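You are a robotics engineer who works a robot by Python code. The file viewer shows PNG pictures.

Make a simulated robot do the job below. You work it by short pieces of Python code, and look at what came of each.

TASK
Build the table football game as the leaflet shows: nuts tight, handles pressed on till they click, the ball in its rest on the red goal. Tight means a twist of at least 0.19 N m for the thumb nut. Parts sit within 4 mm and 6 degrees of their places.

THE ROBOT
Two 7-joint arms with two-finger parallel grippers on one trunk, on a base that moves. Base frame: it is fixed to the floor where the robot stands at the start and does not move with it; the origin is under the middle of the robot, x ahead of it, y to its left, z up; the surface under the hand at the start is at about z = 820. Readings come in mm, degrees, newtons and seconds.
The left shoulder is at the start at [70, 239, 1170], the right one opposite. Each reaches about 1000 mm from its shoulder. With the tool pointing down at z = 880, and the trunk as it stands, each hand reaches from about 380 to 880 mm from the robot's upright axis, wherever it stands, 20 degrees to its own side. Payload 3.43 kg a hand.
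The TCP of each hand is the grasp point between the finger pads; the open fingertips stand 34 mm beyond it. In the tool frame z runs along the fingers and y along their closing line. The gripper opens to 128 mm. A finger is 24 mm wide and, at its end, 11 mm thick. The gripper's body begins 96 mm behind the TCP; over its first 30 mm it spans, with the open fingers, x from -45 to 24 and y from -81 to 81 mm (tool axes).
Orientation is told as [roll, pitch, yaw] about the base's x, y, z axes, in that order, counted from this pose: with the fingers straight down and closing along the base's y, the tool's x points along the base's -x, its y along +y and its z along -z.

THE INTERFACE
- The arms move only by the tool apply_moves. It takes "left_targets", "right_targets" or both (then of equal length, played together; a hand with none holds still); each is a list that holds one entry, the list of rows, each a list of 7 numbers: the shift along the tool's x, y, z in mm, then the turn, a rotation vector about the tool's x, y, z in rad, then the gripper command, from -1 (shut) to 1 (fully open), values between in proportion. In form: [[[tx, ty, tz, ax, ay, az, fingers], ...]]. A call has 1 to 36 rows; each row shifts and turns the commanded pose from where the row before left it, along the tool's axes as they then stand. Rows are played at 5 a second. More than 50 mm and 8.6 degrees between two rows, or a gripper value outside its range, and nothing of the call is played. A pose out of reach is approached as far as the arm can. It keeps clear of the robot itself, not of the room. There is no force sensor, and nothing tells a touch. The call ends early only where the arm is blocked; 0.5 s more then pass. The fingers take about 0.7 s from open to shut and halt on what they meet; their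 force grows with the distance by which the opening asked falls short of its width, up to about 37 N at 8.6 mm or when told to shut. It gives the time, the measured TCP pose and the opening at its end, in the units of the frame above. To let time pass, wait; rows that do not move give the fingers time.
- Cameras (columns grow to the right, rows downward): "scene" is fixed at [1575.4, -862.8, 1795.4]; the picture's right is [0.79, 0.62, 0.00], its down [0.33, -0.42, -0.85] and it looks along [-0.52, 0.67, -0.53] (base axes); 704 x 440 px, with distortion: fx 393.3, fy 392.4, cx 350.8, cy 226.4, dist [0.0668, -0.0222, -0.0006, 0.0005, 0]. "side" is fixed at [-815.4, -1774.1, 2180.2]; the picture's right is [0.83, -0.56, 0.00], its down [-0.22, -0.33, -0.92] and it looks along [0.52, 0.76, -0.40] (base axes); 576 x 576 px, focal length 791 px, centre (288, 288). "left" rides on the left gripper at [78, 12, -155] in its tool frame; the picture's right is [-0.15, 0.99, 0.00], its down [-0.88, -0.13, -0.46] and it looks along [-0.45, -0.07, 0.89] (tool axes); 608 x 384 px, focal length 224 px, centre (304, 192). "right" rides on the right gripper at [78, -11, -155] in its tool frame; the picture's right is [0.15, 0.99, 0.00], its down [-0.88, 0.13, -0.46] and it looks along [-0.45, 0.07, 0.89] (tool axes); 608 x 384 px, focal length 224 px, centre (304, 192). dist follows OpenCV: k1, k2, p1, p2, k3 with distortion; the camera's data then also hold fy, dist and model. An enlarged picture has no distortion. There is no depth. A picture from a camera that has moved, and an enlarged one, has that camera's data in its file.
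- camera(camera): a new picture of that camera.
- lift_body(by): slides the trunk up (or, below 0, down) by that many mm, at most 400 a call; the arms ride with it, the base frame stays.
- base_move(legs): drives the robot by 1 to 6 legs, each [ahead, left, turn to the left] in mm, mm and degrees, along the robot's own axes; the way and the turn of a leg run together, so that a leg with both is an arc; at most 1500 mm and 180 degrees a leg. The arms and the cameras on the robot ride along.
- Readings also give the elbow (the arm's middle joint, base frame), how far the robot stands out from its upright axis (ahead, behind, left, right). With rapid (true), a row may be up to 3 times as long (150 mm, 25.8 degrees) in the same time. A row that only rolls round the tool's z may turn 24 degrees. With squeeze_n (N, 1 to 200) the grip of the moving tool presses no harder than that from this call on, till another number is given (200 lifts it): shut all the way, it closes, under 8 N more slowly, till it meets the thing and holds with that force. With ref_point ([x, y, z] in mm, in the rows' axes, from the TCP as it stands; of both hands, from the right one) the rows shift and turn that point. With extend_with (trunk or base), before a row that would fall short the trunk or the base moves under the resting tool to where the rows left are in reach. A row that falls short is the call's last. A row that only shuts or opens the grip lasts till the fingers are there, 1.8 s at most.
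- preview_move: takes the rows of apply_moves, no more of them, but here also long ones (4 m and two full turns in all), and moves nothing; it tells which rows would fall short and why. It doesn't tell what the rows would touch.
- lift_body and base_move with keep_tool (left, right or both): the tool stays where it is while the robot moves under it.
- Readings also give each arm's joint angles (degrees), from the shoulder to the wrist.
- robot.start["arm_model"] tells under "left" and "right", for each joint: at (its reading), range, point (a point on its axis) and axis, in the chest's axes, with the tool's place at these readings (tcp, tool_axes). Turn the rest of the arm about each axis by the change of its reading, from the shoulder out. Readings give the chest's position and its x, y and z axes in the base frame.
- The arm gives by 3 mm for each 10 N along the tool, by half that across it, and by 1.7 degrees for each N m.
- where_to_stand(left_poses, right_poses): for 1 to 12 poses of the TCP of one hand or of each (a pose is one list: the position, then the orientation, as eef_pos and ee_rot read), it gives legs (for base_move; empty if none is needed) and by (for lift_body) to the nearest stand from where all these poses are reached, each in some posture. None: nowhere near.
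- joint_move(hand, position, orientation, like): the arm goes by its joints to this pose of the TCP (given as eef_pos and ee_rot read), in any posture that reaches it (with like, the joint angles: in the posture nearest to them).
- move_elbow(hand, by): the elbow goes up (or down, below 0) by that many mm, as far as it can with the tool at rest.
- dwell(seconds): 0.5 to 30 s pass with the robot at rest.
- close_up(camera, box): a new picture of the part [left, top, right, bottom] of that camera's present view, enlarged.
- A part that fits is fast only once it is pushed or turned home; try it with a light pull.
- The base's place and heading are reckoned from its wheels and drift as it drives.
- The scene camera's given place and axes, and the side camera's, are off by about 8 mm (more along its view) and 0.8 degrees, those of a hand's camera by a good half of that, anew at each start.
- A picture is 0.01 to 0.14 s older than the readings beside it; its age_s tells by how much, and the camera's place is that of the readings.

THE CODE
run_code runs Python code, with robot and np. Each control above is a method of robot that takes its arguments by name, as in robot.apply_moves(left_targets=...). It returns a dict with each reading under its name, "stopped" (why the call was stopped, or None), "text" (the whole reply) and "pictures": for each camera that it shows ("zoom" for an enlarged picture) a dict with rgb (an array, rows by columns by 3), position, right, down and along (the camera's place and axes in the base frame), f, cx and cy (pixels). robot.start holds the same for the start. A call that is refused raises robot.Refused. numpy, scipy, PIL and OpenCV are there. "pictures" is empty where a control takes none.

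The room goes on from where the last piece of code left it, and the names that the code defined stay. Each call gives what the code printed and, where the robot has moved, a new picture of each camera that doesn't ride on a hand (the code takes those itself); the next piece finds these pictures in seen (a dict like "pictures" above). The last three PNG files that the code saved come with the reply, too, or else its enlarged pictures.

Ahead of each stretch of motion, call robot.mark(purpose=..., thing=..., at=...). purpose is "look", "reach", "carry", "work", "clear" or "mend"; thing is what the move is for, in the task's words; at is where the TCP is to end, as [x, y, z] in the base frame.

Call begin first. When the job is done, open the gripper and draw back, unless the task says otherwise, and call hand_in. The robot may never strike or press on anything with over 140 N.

Request:
begin()

```text
The code runs in /workdir/runs/start0.
time_s: 0.0
left_eef_pos: [548.9, 246.8, 1129.9]
left_ee_rot: [0.0, 0.2, 0.0]
left_grip_width: 128.1
left_joint angles: [96.1, 43.4, -66.2, 106.7, -76.8, 115.2, -112.8]
left_elbow: [397.8, 510.6, 1219.9]
right_eef_pos: [494.8, -166.3, 1090.8]
right_ee_rot: [0.0, 0.1, 0.0]
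right_grip_width: 127.7
right_joint angles: [91.1, 36.3, -64.2, 118.4, -76.0, 112.6, -95.0]
right_elbow: [432.4, -472.0, 1190.7]
trunk travel left (down, up): [-650.0, 290.0]
robot x, y, heading: [-4.5, -2.8, 0.3]
stands out: [603.0, 299.0, 595.0, 550.0]
chest position: [4.7, 1.2, 1169.4]
chest axes: [[1.0, 0.0, -0.0042], [0.0, 1.0, -0.0003], [0.0042, 0.0003, 1.0]]
at 0 s; pictures: scene, side
```

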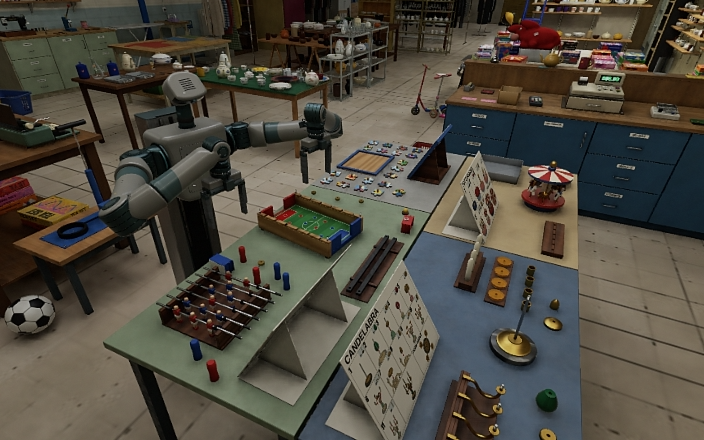

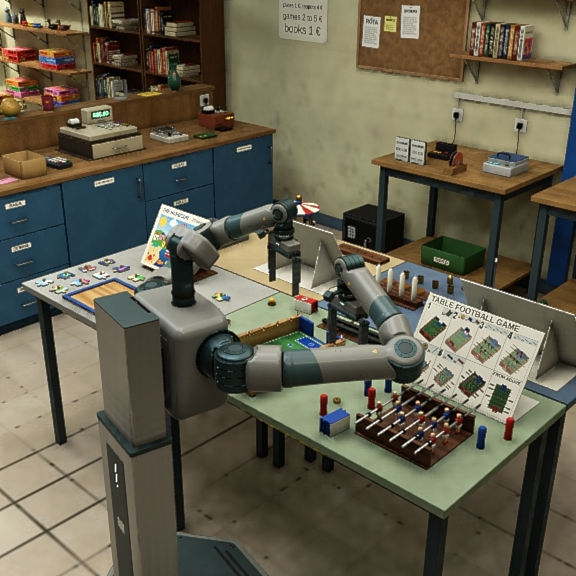

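```python
import os
from PIL import Image
print(robot.start.keys())
print(robot.start['text'])
print(robot.start['arm_model'])
r=robot.close_up(camera='side',box=[400,285,560,425])
print(r.keys(), r['text'])
Image.fromarray(r['pictures']['zoom']['rgb']).save('a.png')
r=robot.close_up(camera='scene',box=[150,230,310,390])
Image.fromarray(r['pictures']['zoom']['rgb']).save('b.png')
r=robot.close_up(camera='scene',box=[250,180,430,310])
Image.fromarray(r['pictures']['zoom']['rgb']).save('c.png')
```

```text
dict_keys(['stopped', 'text', 'time_s', 'left_eef_pos', 'left_ee_rot', 'left_grip_width', 'left_joint angles', 'left_elbow', 'right_eef_pos', 'right_ee_rot', 'right_grip_width', 'right_joint angles', 'right_elbow', 'trunk travel left (down, up)', 'robot x, y, heading', 'stands out', 'chest position', 'chest axes', 'pictures', 'arm_model'])
time_s: 0.0
left_eef_pos: [548.9, 246.8, 1129.9]
left_ee_rot: [0.0, 0.2, 0.0]
left_grip_width: 128.1
left_joint angles: [96.1, 43.4, -66.2, 106.7, -76.8, 115.2, -112.8]
left_elbow: [397.8, 510.6, 1219.9]
right_eef_pos: [494.8, -166.3, 1090.8]
right_ee_rot: [0.0, 0.1, 0.0]
right_grip_width: 127.7
right_joint angles: [91.1, 36.3, -64.2, 118.4, -76.0, 112.6, -95.0]
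right_elbow: [432.4, -472.0, 1190.7]
trunk travel left (down, up): [-650.0, 290.0]
robot x, y, heading: [-4.5, -2.8, 0.3]
stands out: [603.0, 299.0, 595.0, 550.0]
chest position: [4.7, 1.2, 1169.4]
chest axes: [[1.0, 0.0, -0.0042], [0.0, 1.0, -0.0003], [0.0042, 0.0003, 1.0]]
{'left': {'at': [96.1, 43.45, -66.16, 106.74, -76.83, 115.19, -112.79], 'range': [[-66.0, 170.0], [-23.0, 147.0], [-147.0, 147.0], [2.0, 144.0], [-164.0, 164.0], [-115.0, 115.0], [-172.0, 172.0]], 'point': [[65.1, 163.0, 0.7], [65.1, 239.1, 0.7], [157.8, 327.5, 11.0], [393.2, 512.0, 50.5], [458.7, 437.4, 103.5], [538.3, 246.5, 201.5], [538.7, 246.5, 146.5]], 'axis': [[0.0, -1.0, -0.0003], [-0.1105, -0.0003, 0.9939], [-0.7216, -0.6877, -0.0804], [0.3773, -0.2932, -0.8785], [-0.3481, 0.8341, -0.4279], [0.9216, 0.3881, 0.0069], [-0.0074, -0.0003, 1.0]], 'slides': [False, False, False, False, False, False, False], 'tcp': [540.1, 246.6, -34.5], 'tool_axes': [[-1.0, -0.0008, -0.0074], [-0.0008, 1.0, 0.0003], [0.0074, 0.0003, -1.0]]}, 'right': {'at': [91.14, 36.33, -64.17, 118.37, -76.01, 112.64, -94.96], 'range': [[-66.0, 170.0], [-23.0, 147.0], [-147.0, 147.0], [2.0, 144.0], [-164.0, 164.0], [-115.0, 115.0], [-172.0, 172.0]], 'point': [[65.1, -163.6, 0.6], [65.1, -239.8, 0.6], [168.6, -315.9, 3.0], [427.2, -469.9, 23.5], [466.7, -376.6, 72.5], [484.4, -166.2, 160.8], [484.8, -166.2, 105.8]], 'axis': [[0.0, -1.0, -0.0003], [0.0241, 0.0003, -0.9997], [0.8054, -0.5925, 0.0192], [-0.2797, -0.3513, 0.8935], [0.0772, 0.9194, 0.3856], [-0.9962, 0.0867, -0.0073], [0.0074, 0.0001, -1.0]], 'slides': [False, False, False, False, False, False, False], 'tcp': [486.1, -166.2, -75.2], 'tool_axes': [[-1.0, 0.0003, -0.0074], [0.0003, 1.0, 0.0001], [0.0074, 0.0001, -1.0]]}}
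dict_keys(['stopped', 'text', '3.60 times; it has an f, cx and cy of its own', 'pictures']) 3.60 times; it has an f, cx and cy of its own
at 0 s; pictures: a.png, b.png, c.png
```

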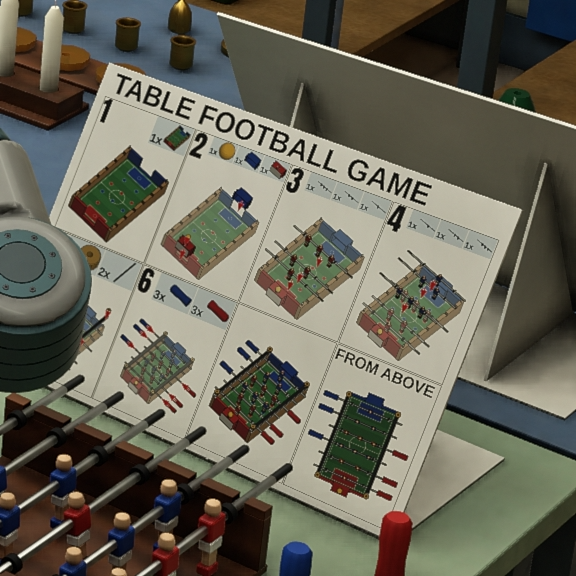

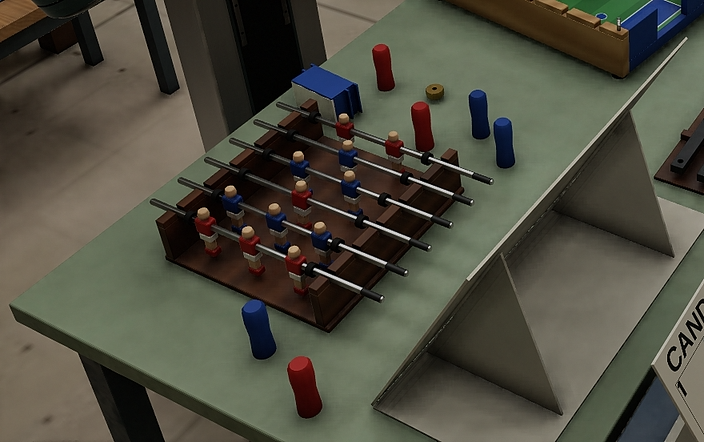

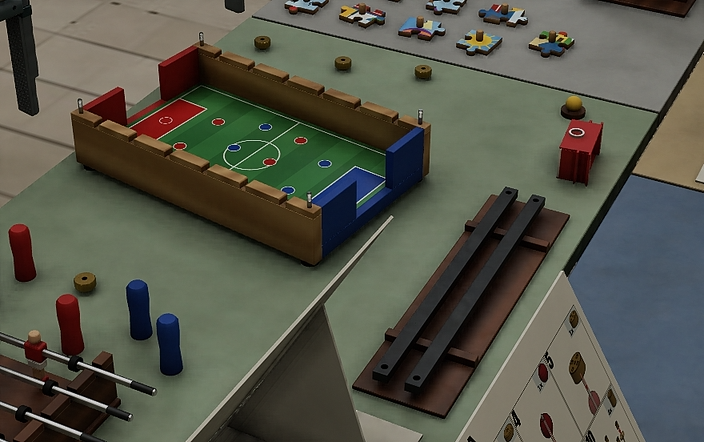

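```python
def sv(r,key,name,scale=1):
    im=Image.fromarray(r['pictures'][key]['rgb'])
    if scale!=1: im=im.resize((int(im.width*scale),int(im.height*scale)),Image.LANCZOS)
    im.save(name)
r=robot.camera(camera='left'); sv(r,'left','a.png',2); L0=r['pictures']['left']
r=robot.camera(camera='right'); sv(r,'right','b.png',2); R0=r['pictures']['right']
print({k:v for k,v in R0.items() if k!='rgb'})
r=robot.close_up(camera='side',box=[415,295,511,391]); sv(r,'zoom','c.png',2)
```

```text
{'position': array([ 417.5, -176.8, 1244.9]), 'right': array([-1.459e-01,  9.893e-01,  2.000e-04]), 'down': array([0.8805, 0.1298, 0.4558]), 'along': array([ 0.4509,  0.0667, -0.8901]), 'f': 223.9, 'cx': 304.0, 'cy': 192.0, 'age_s': 0.044}
at 0 s; pictures: a.png, b.png, c.png
```

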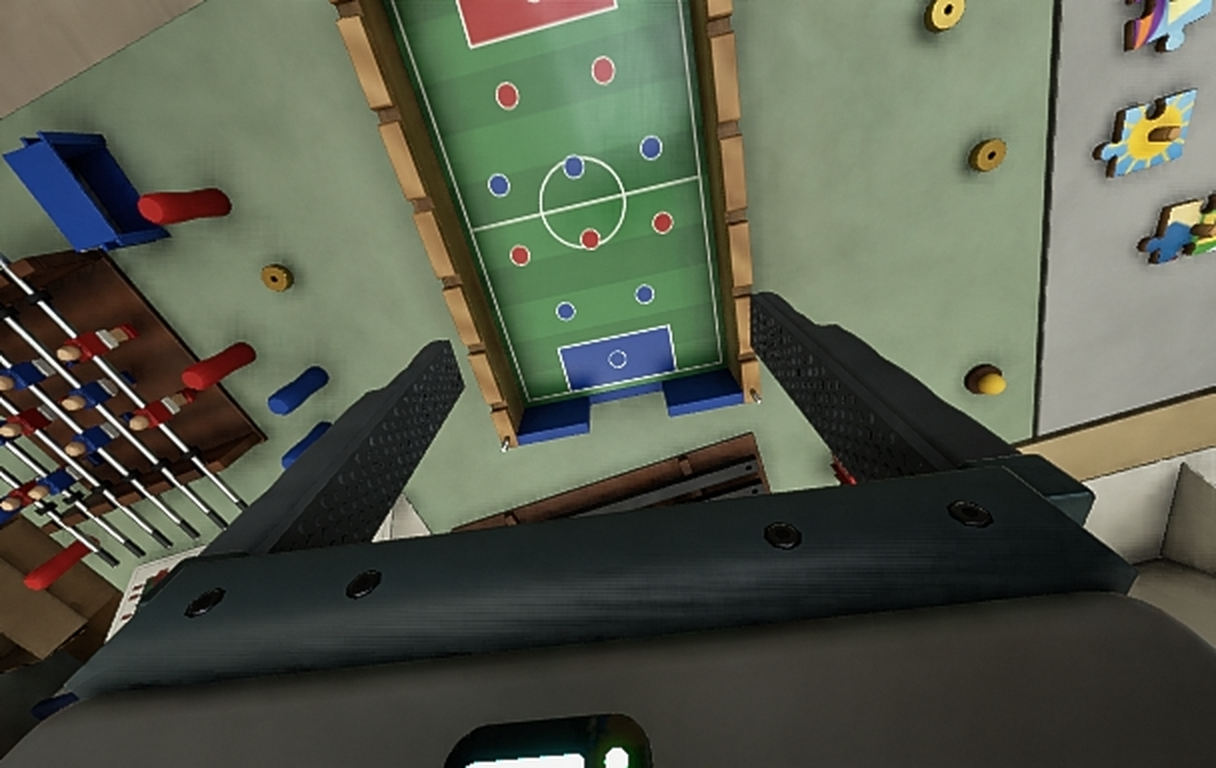

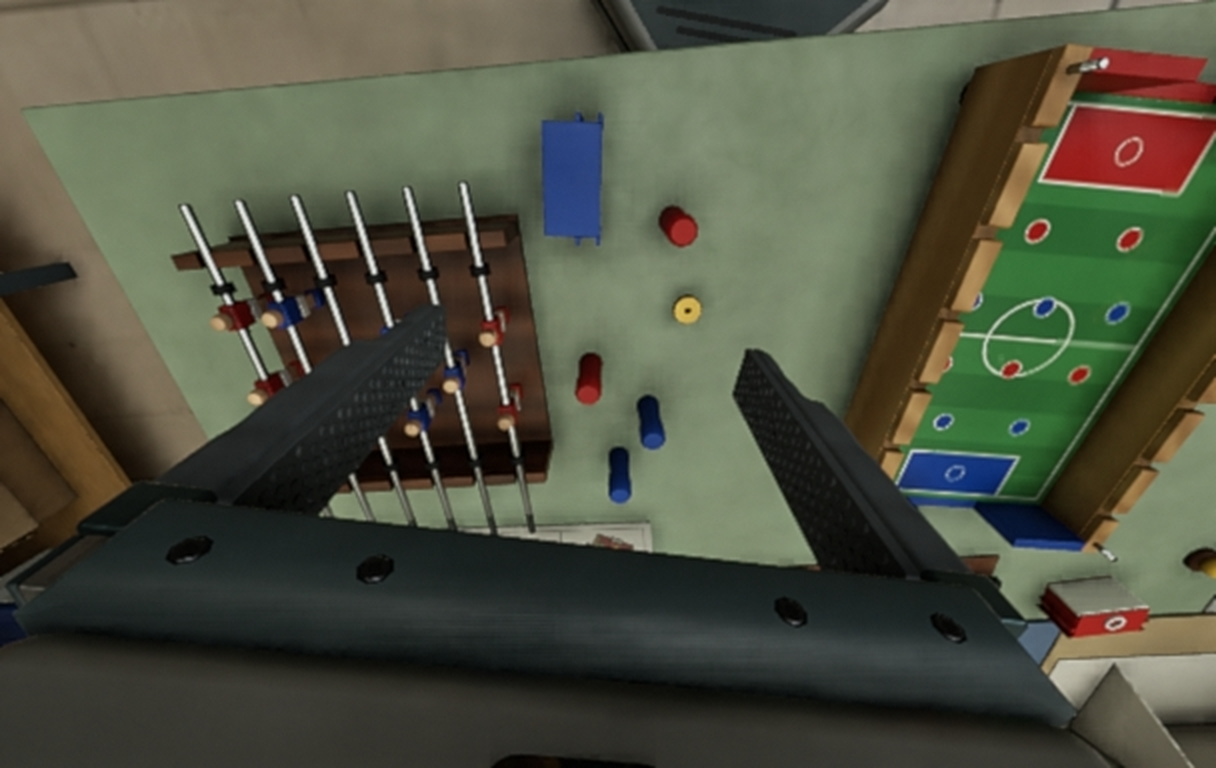

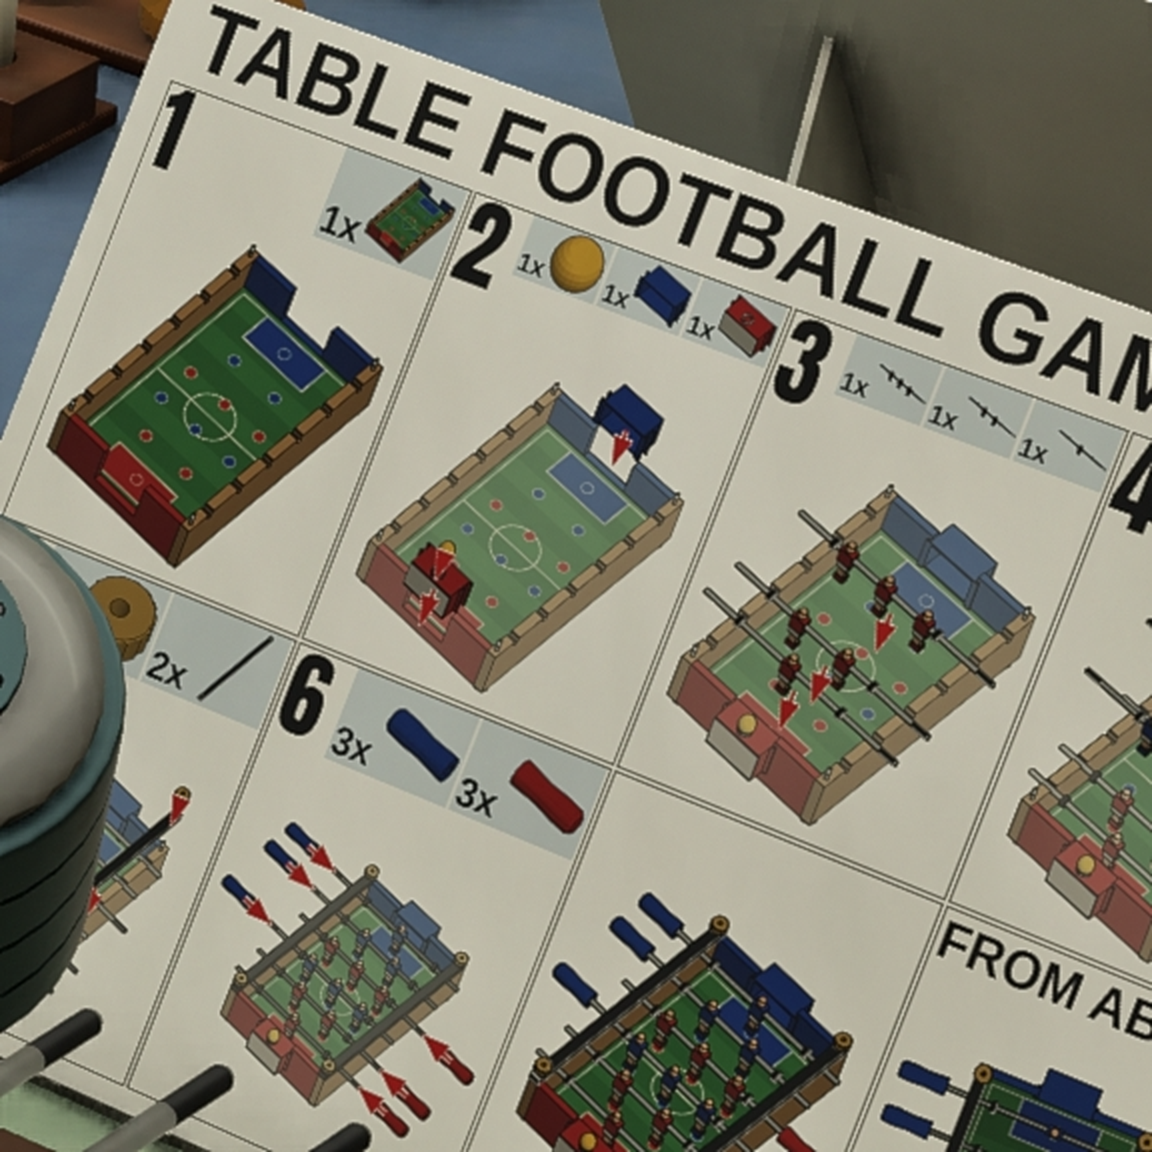

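```python
r=robot.close_up(camera='side',box=[465,325,545,405]); sv(r,'zoom','a.png',2)
r=robot.close_up(camera='side',box=[475,378,525,428]); sv(r,'zoom','b.png',2)
r=robot.close_up(camera='side',box=[425,355,495,425]); sv(r,'zoom','c.png',2)
```

```text
at 0 s; pictures: a.png, b.png, c.png
```

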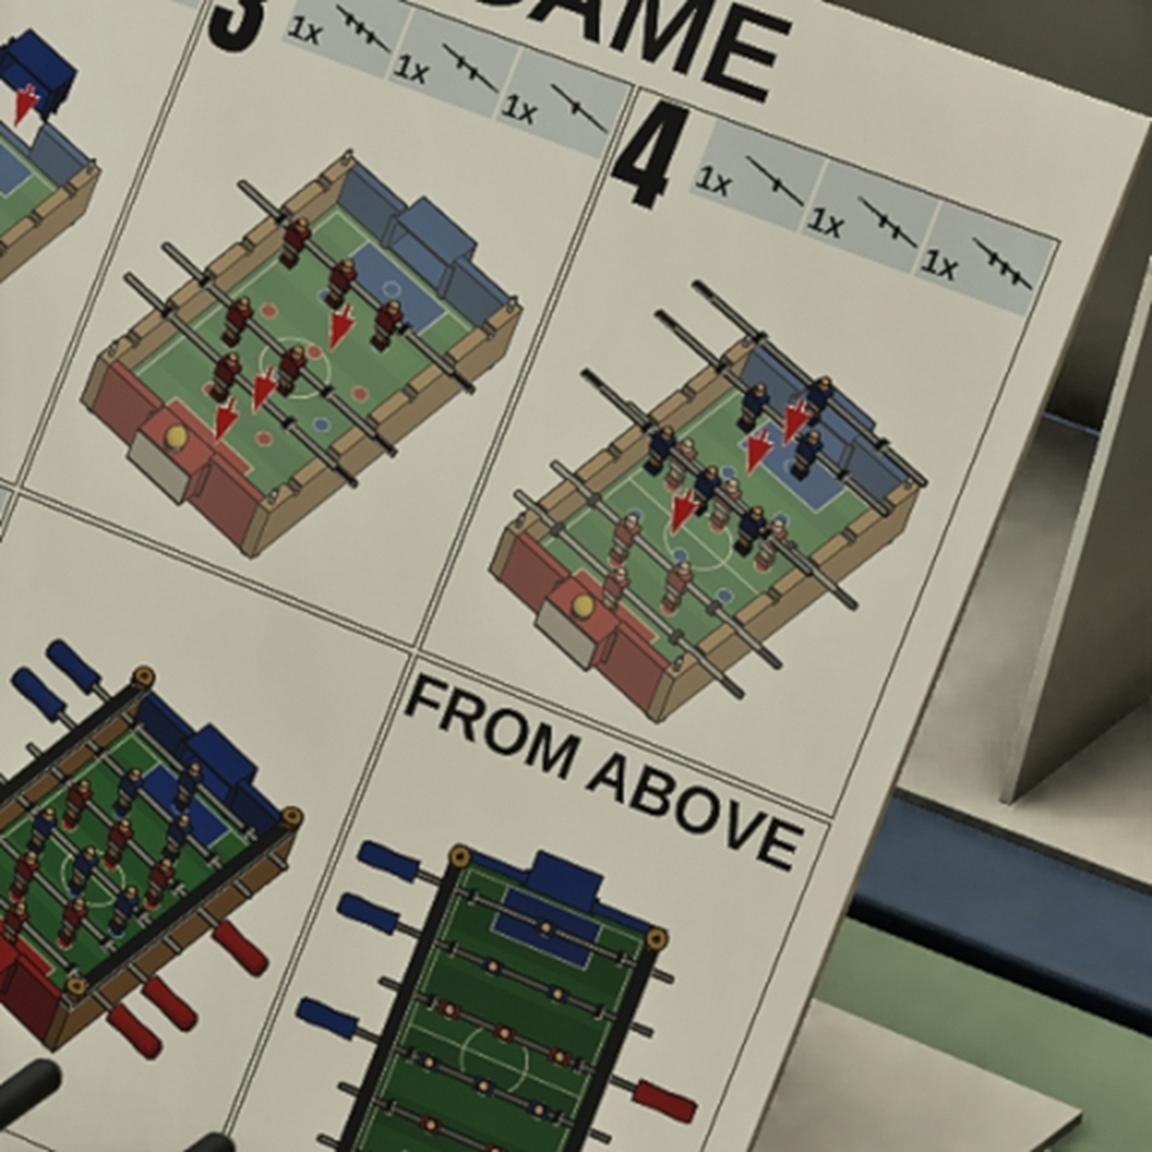

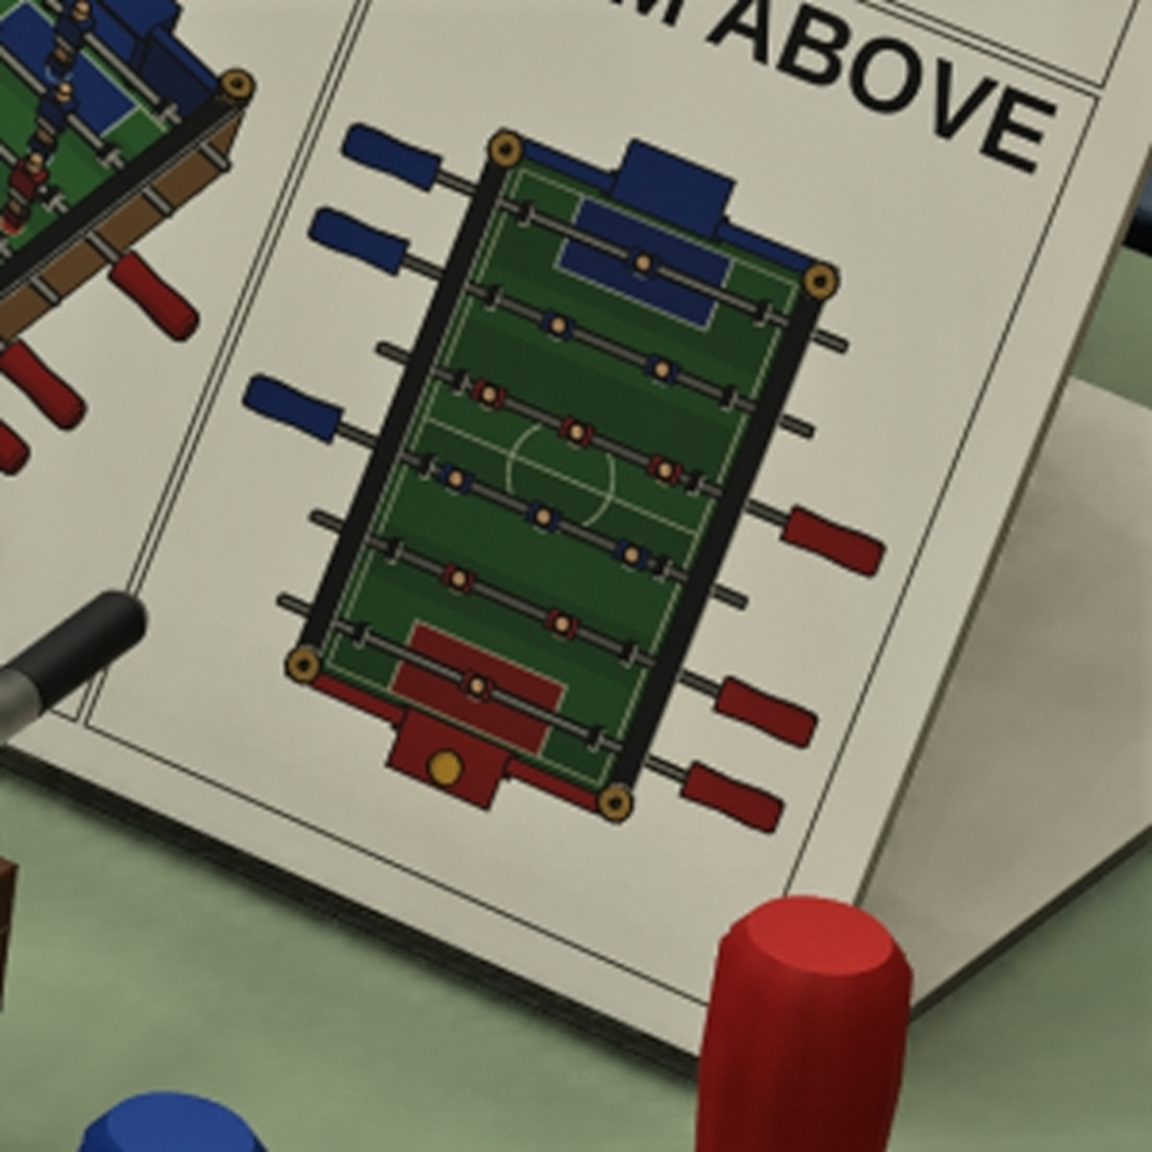

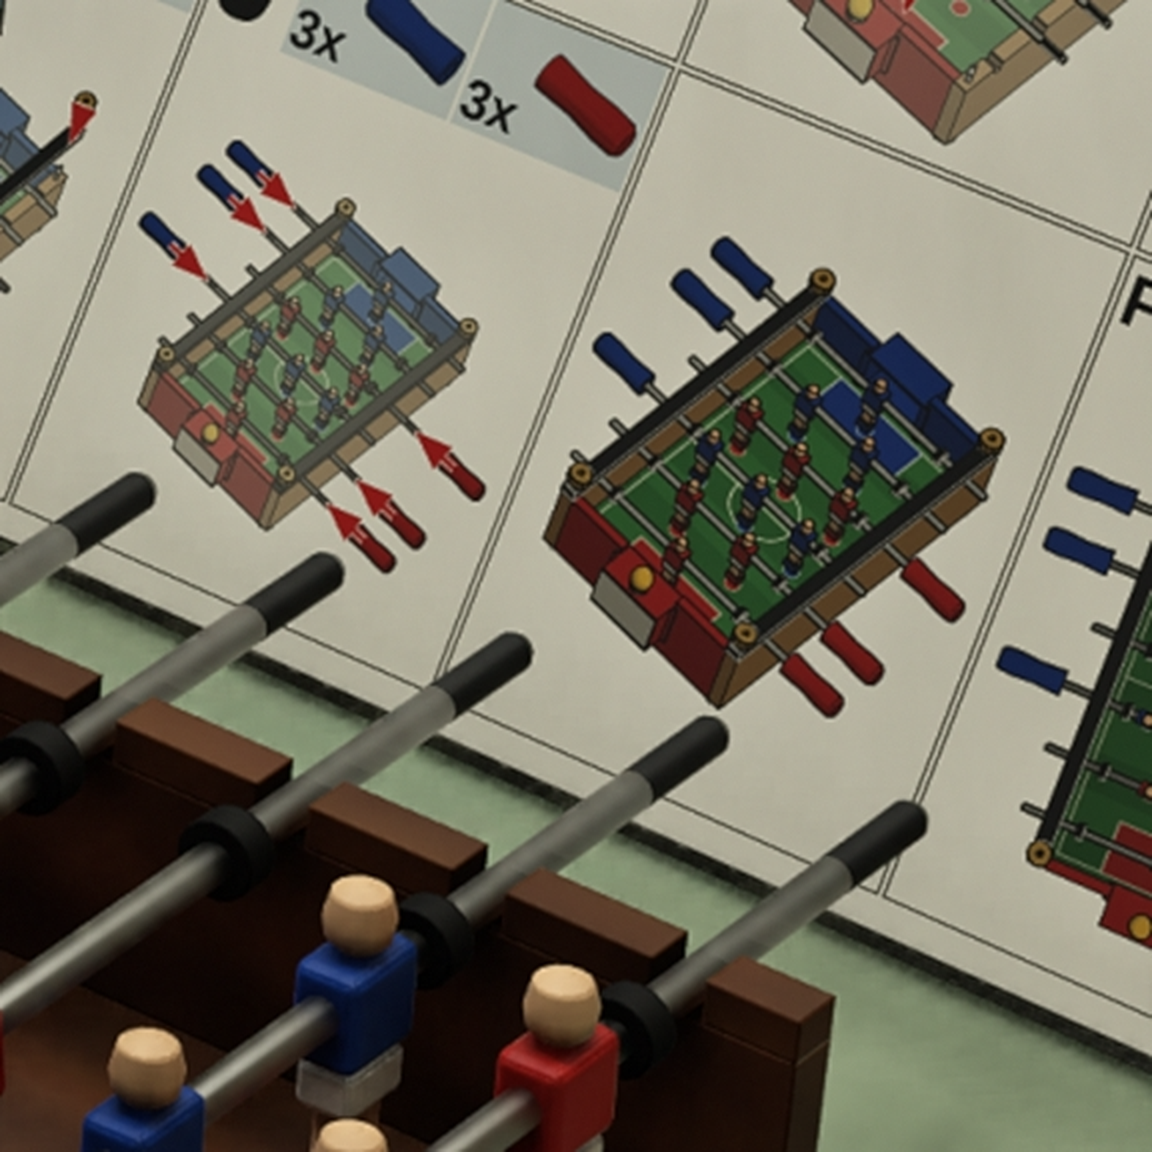

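```python
import cv2, pickle
from scipy.spatial.transform import Rotation as Rot
from PIL import ImageDraw
PICS={}
def Z(cam,box,name,scale=1,file=None):
    r=robot.close_up(camera=cam,box=[int(b) for b in box])
    p=r['pictures']['zoom']; p['scale']=scale; p['cam']=cam; PICS[name]=p
    if file: 
        im=Image.fromarray(p['rgb'])
        if scale!=1: im=im.resize((int(im.width*scale),int(im.height*scale)),Image.LANCZOS)
        im.save(file)
    return p
p=Z('right',[230,30,370,150],'r1',2,'a.png'); print({k:v for k,v in p.items() if k!='rgb'},p['rgb'].shape)
p=Z('right',[70,70,290,280],'r2',2,'b.png'); print(p['rgb'].shape)
p=Z('scene',[370,195,430,245],'s1',2,'c.png'); print({k:v for k,v in p.items() if k!='rgb'},p['rgb'].shape)
```

```text
{'position': array([ 417.5, -176.8, 1244.9]), 'right': array([-1.459e-01,  9.893e-01,  2.000e-04]), 'down': array([0.8805, 0.1298, 0.4558]), 'along': array([ 0.4509,  0.0667, -0.8901]), 'f': 716.4, 'cx': 316.8, 'cy': 518.4, 'age_s': 0.044, 'scale': 2, 'cam': 'right'} (384, 608, 3)
(384, 608, 3)
{'position': array([1575.4, -862.8, 1795.4]), 'right': array([0.788 , 0.6157, 0.    ]), 'down': array([ 0.3264, -0.4178, -0.8479]), 'along': array([-0.522 ,  0.6681, -0.5302]), 'f': 3467.4, 'cx': -80.8, 'cy': 277.4, 'age_s': 0.046, 'scale': 2, 'cam': 'scene'} (442, 704, 3)
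at 0 s; pictures: a.png, b.png, c.png
```

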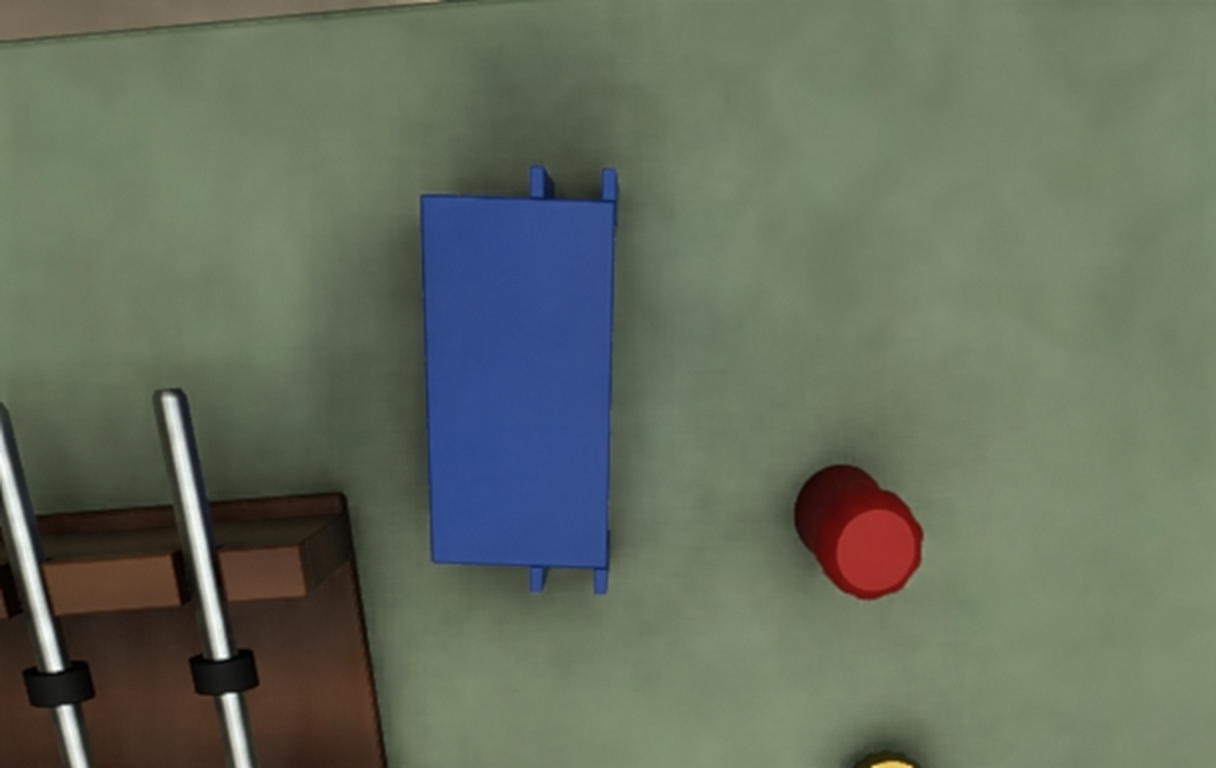

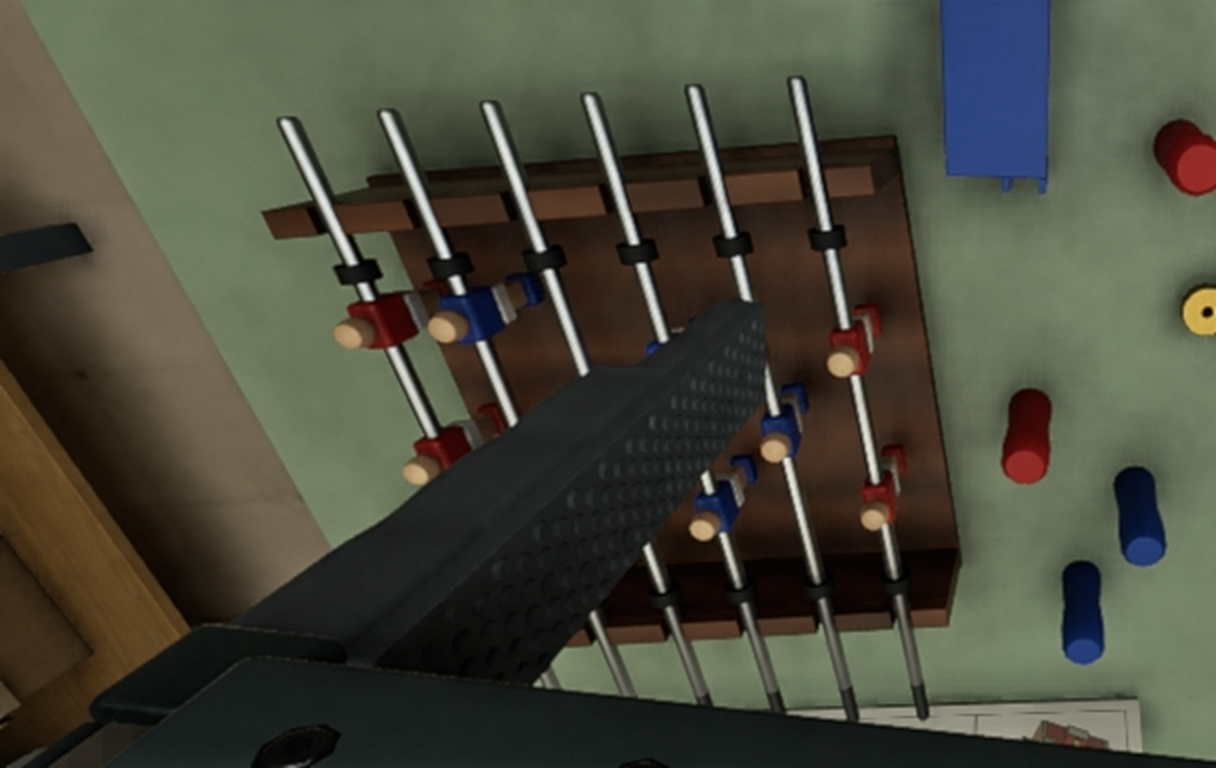

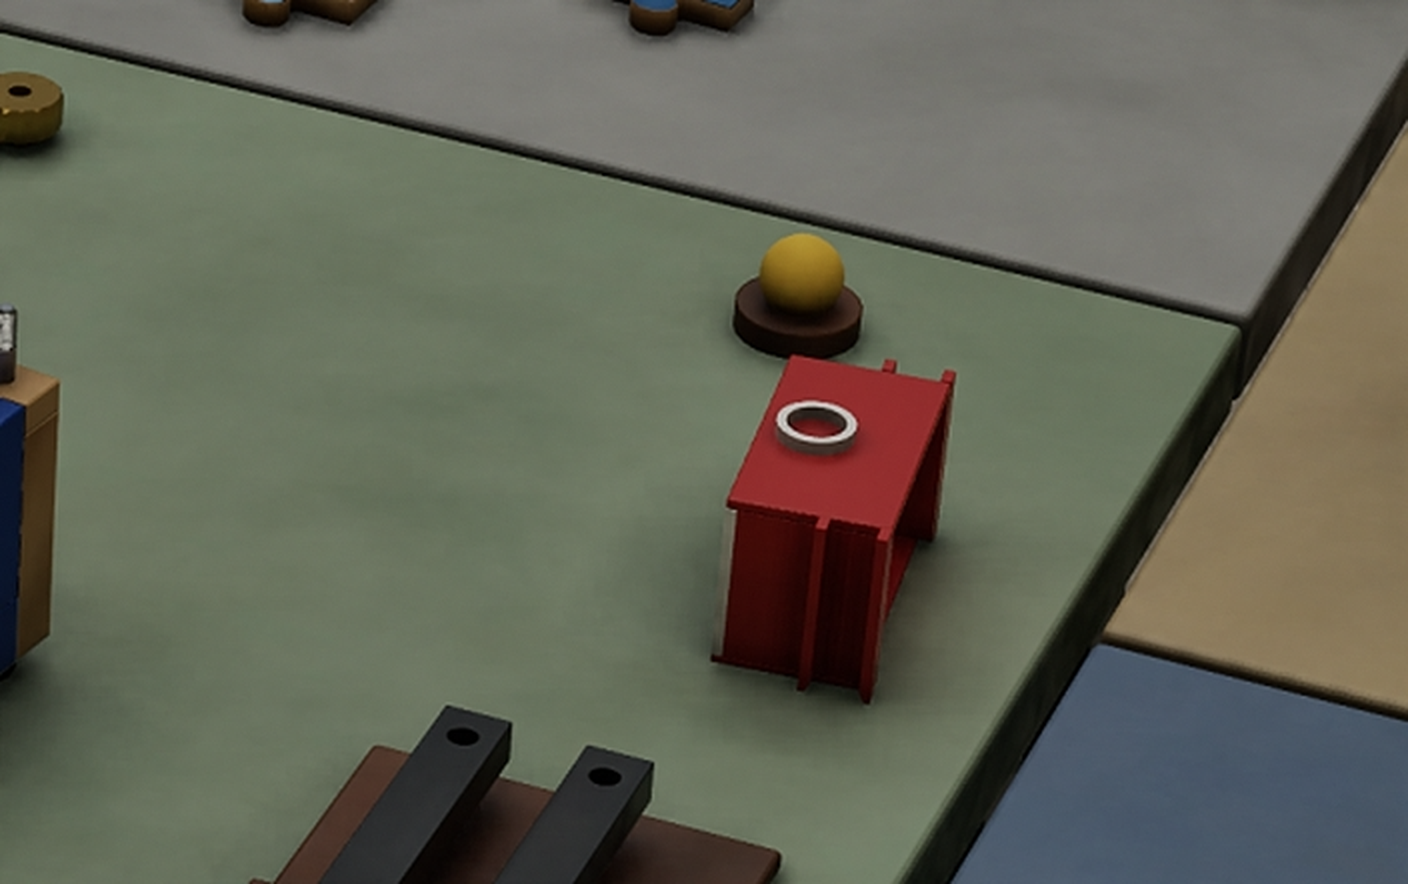

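```python
p=Z('scene',[255,185,320,245],'s2',2,'a.png')
p=Z('scene',[300,205,375,265],'s3',2,'b.png')
p=Z('scene',[335,228,415,310],'s4',2,'c.png')
```

```text
at 0 s; pictures: a.png, b.png, c.png
```

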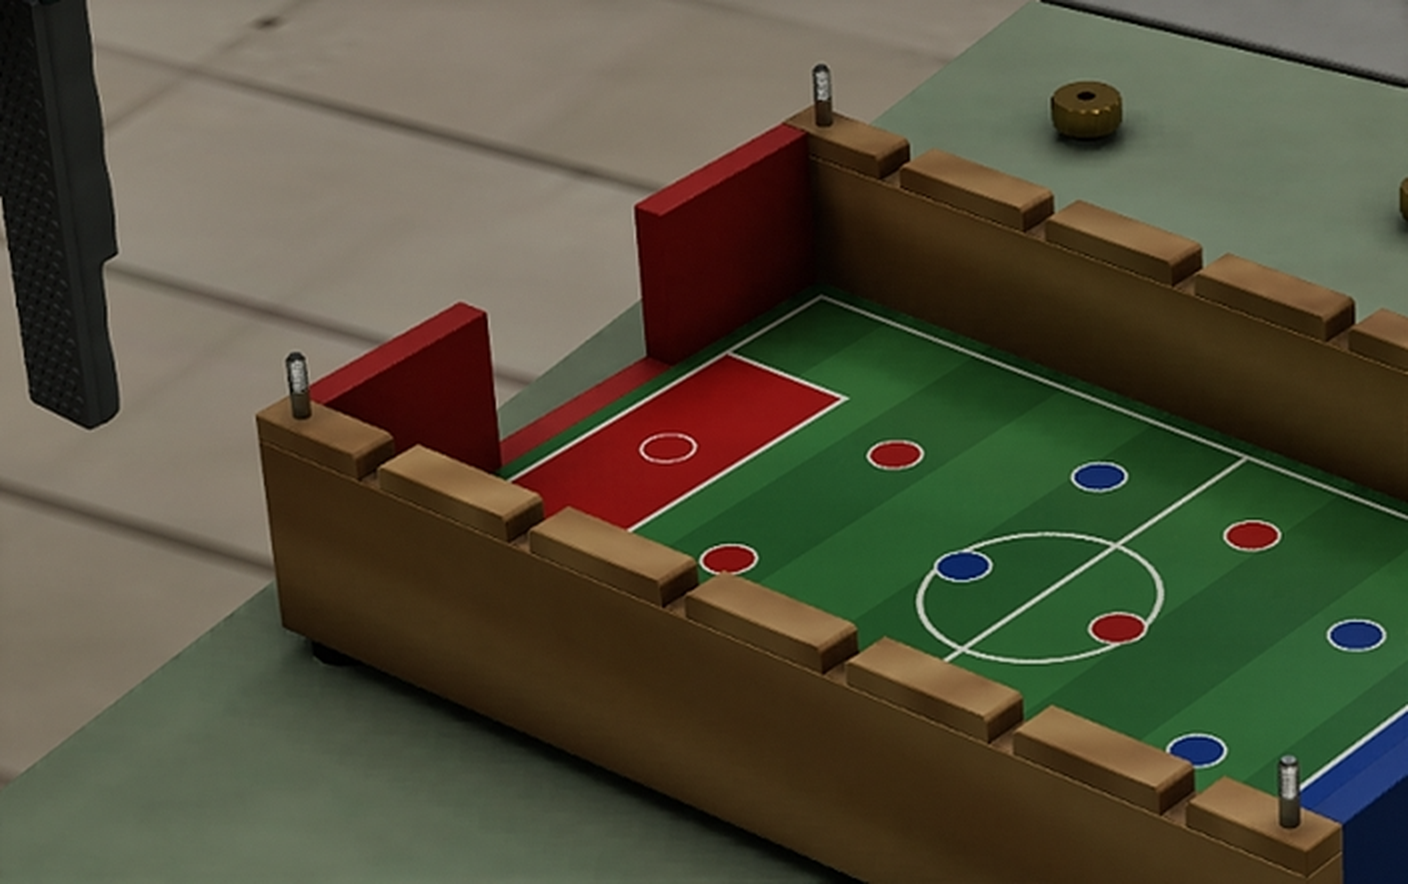

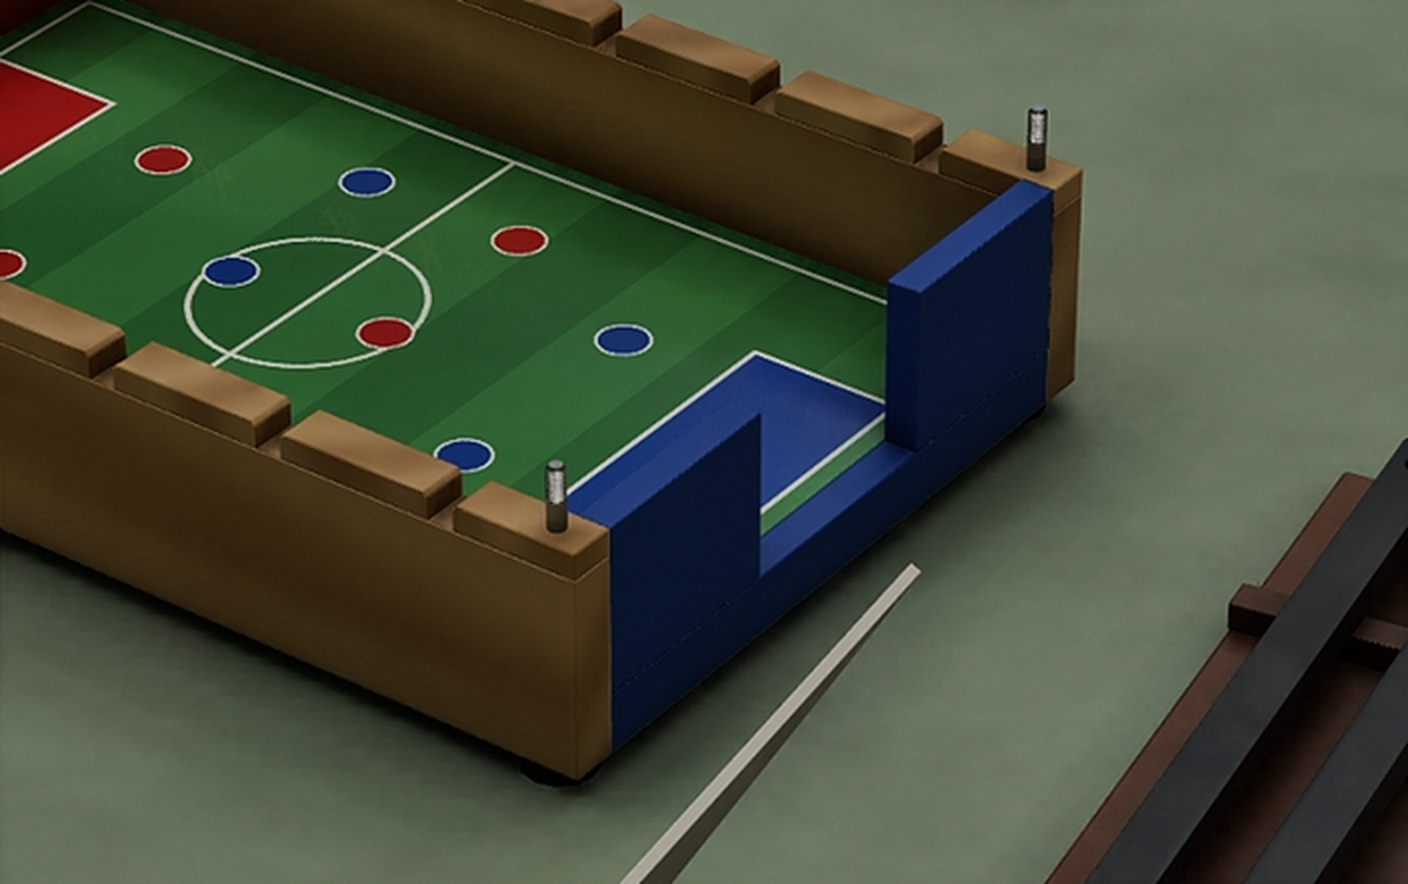

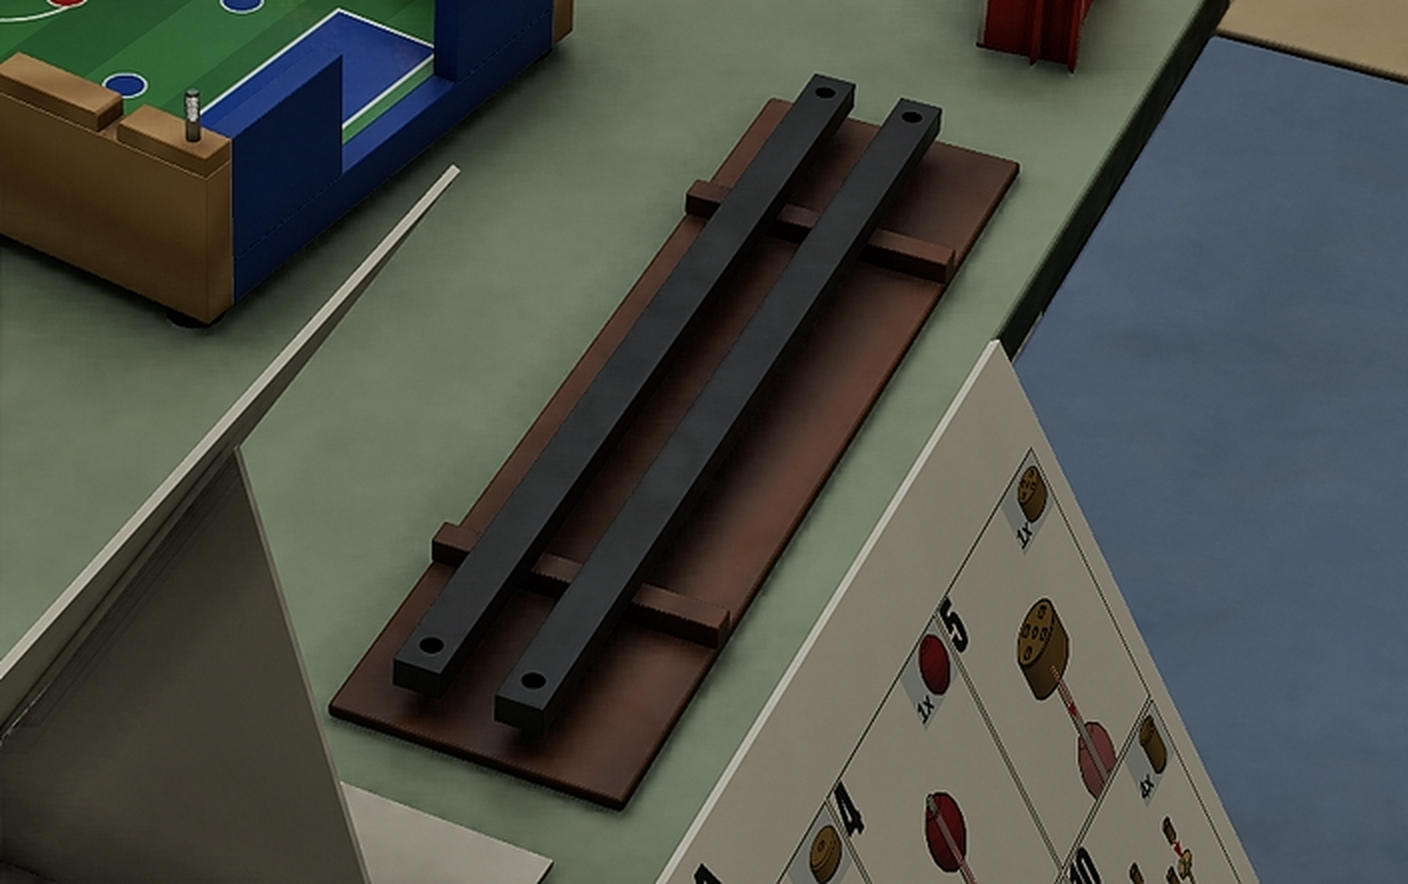

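```python
p=Z('left',[235,130,395,231],'l1',2,'a.png')
p=Z('left',[150,0,400,158],'l2',2,'b.png')
p=Z('right',[460,10,608,110],'r3',2,'c.png')
```

```text
at 0 s; pictures: a.png, b.png, c.png
```

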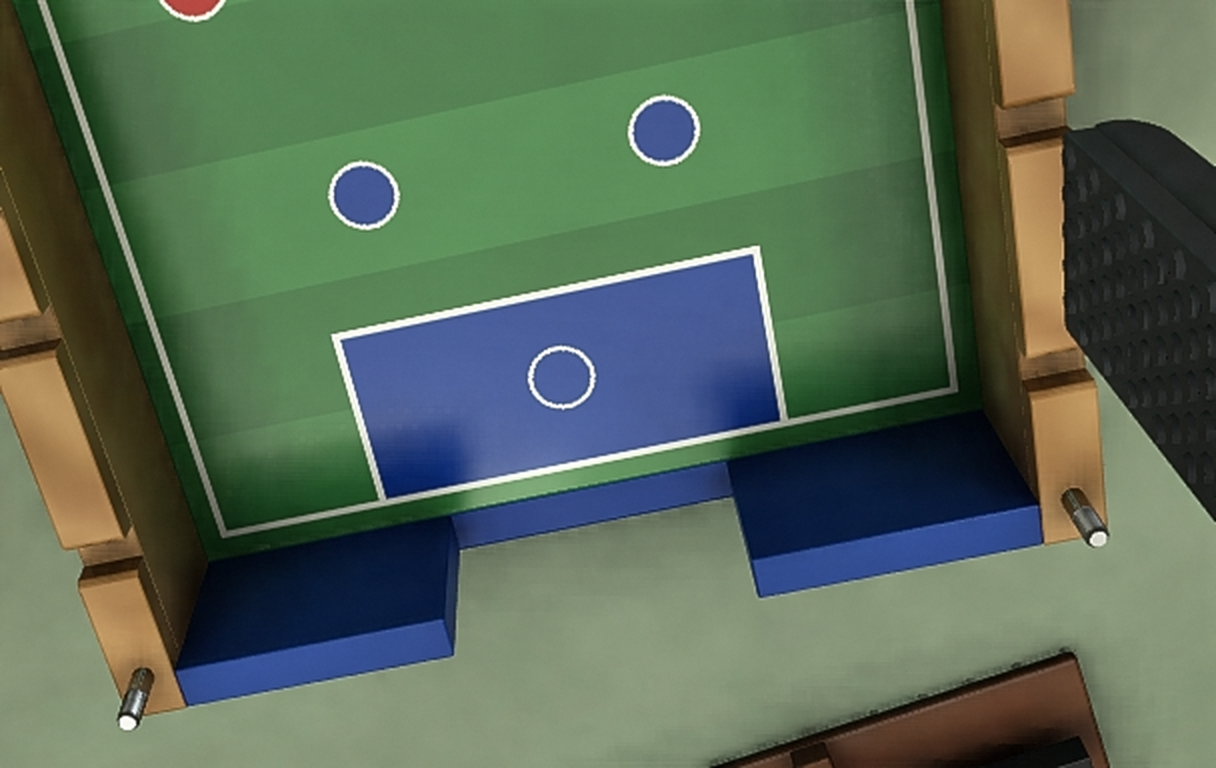

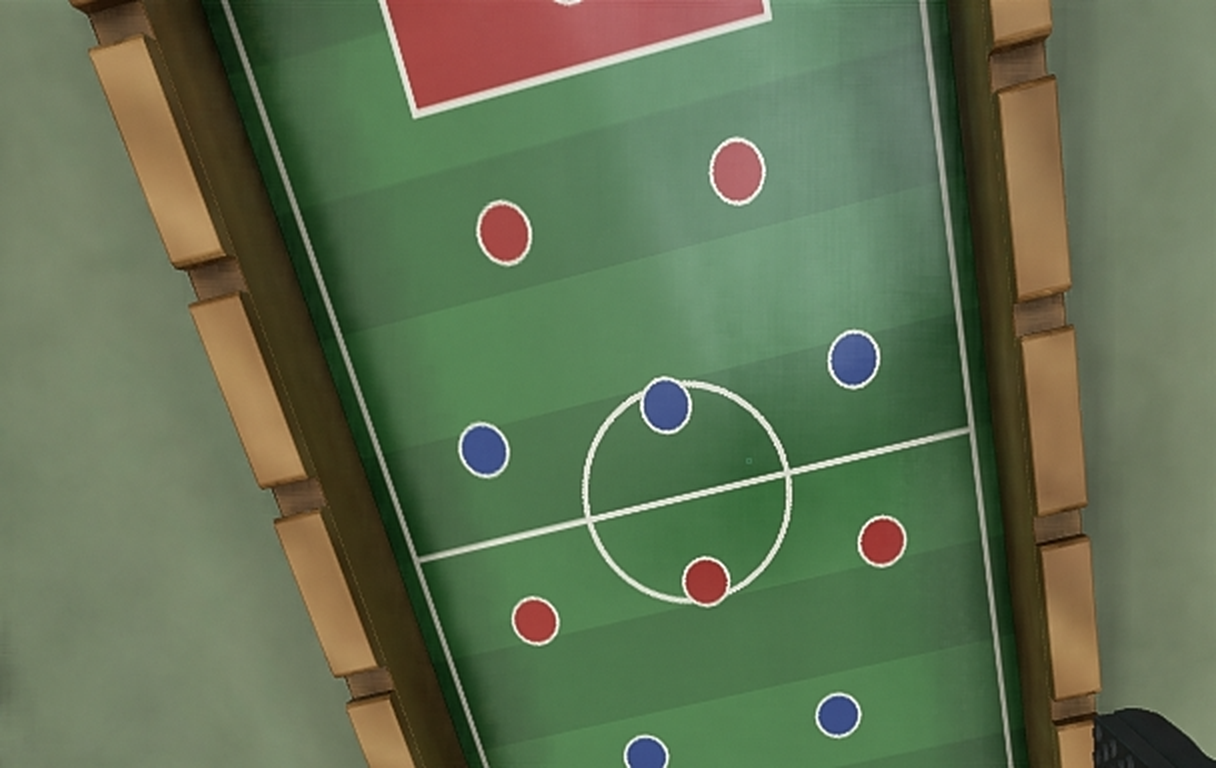

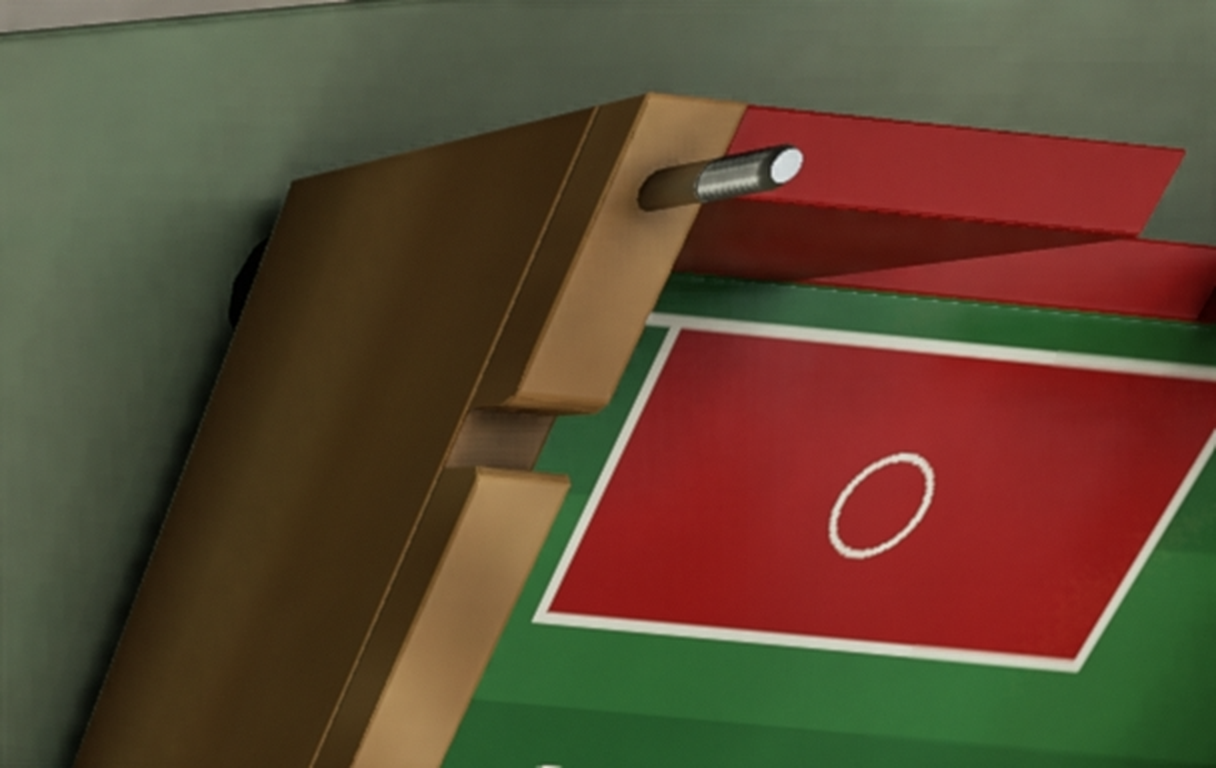

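```python
p=Z('right',[420,95,608,290],'r4',2,'a.png')
p=Z('side',[225,285,335,395],'d1',2,'b.png')
p=Z('side',[305,370,425,490],'d2',2,'c.png')
```

```text
at 0 s; pictures: a.png, b.png, c.png
```

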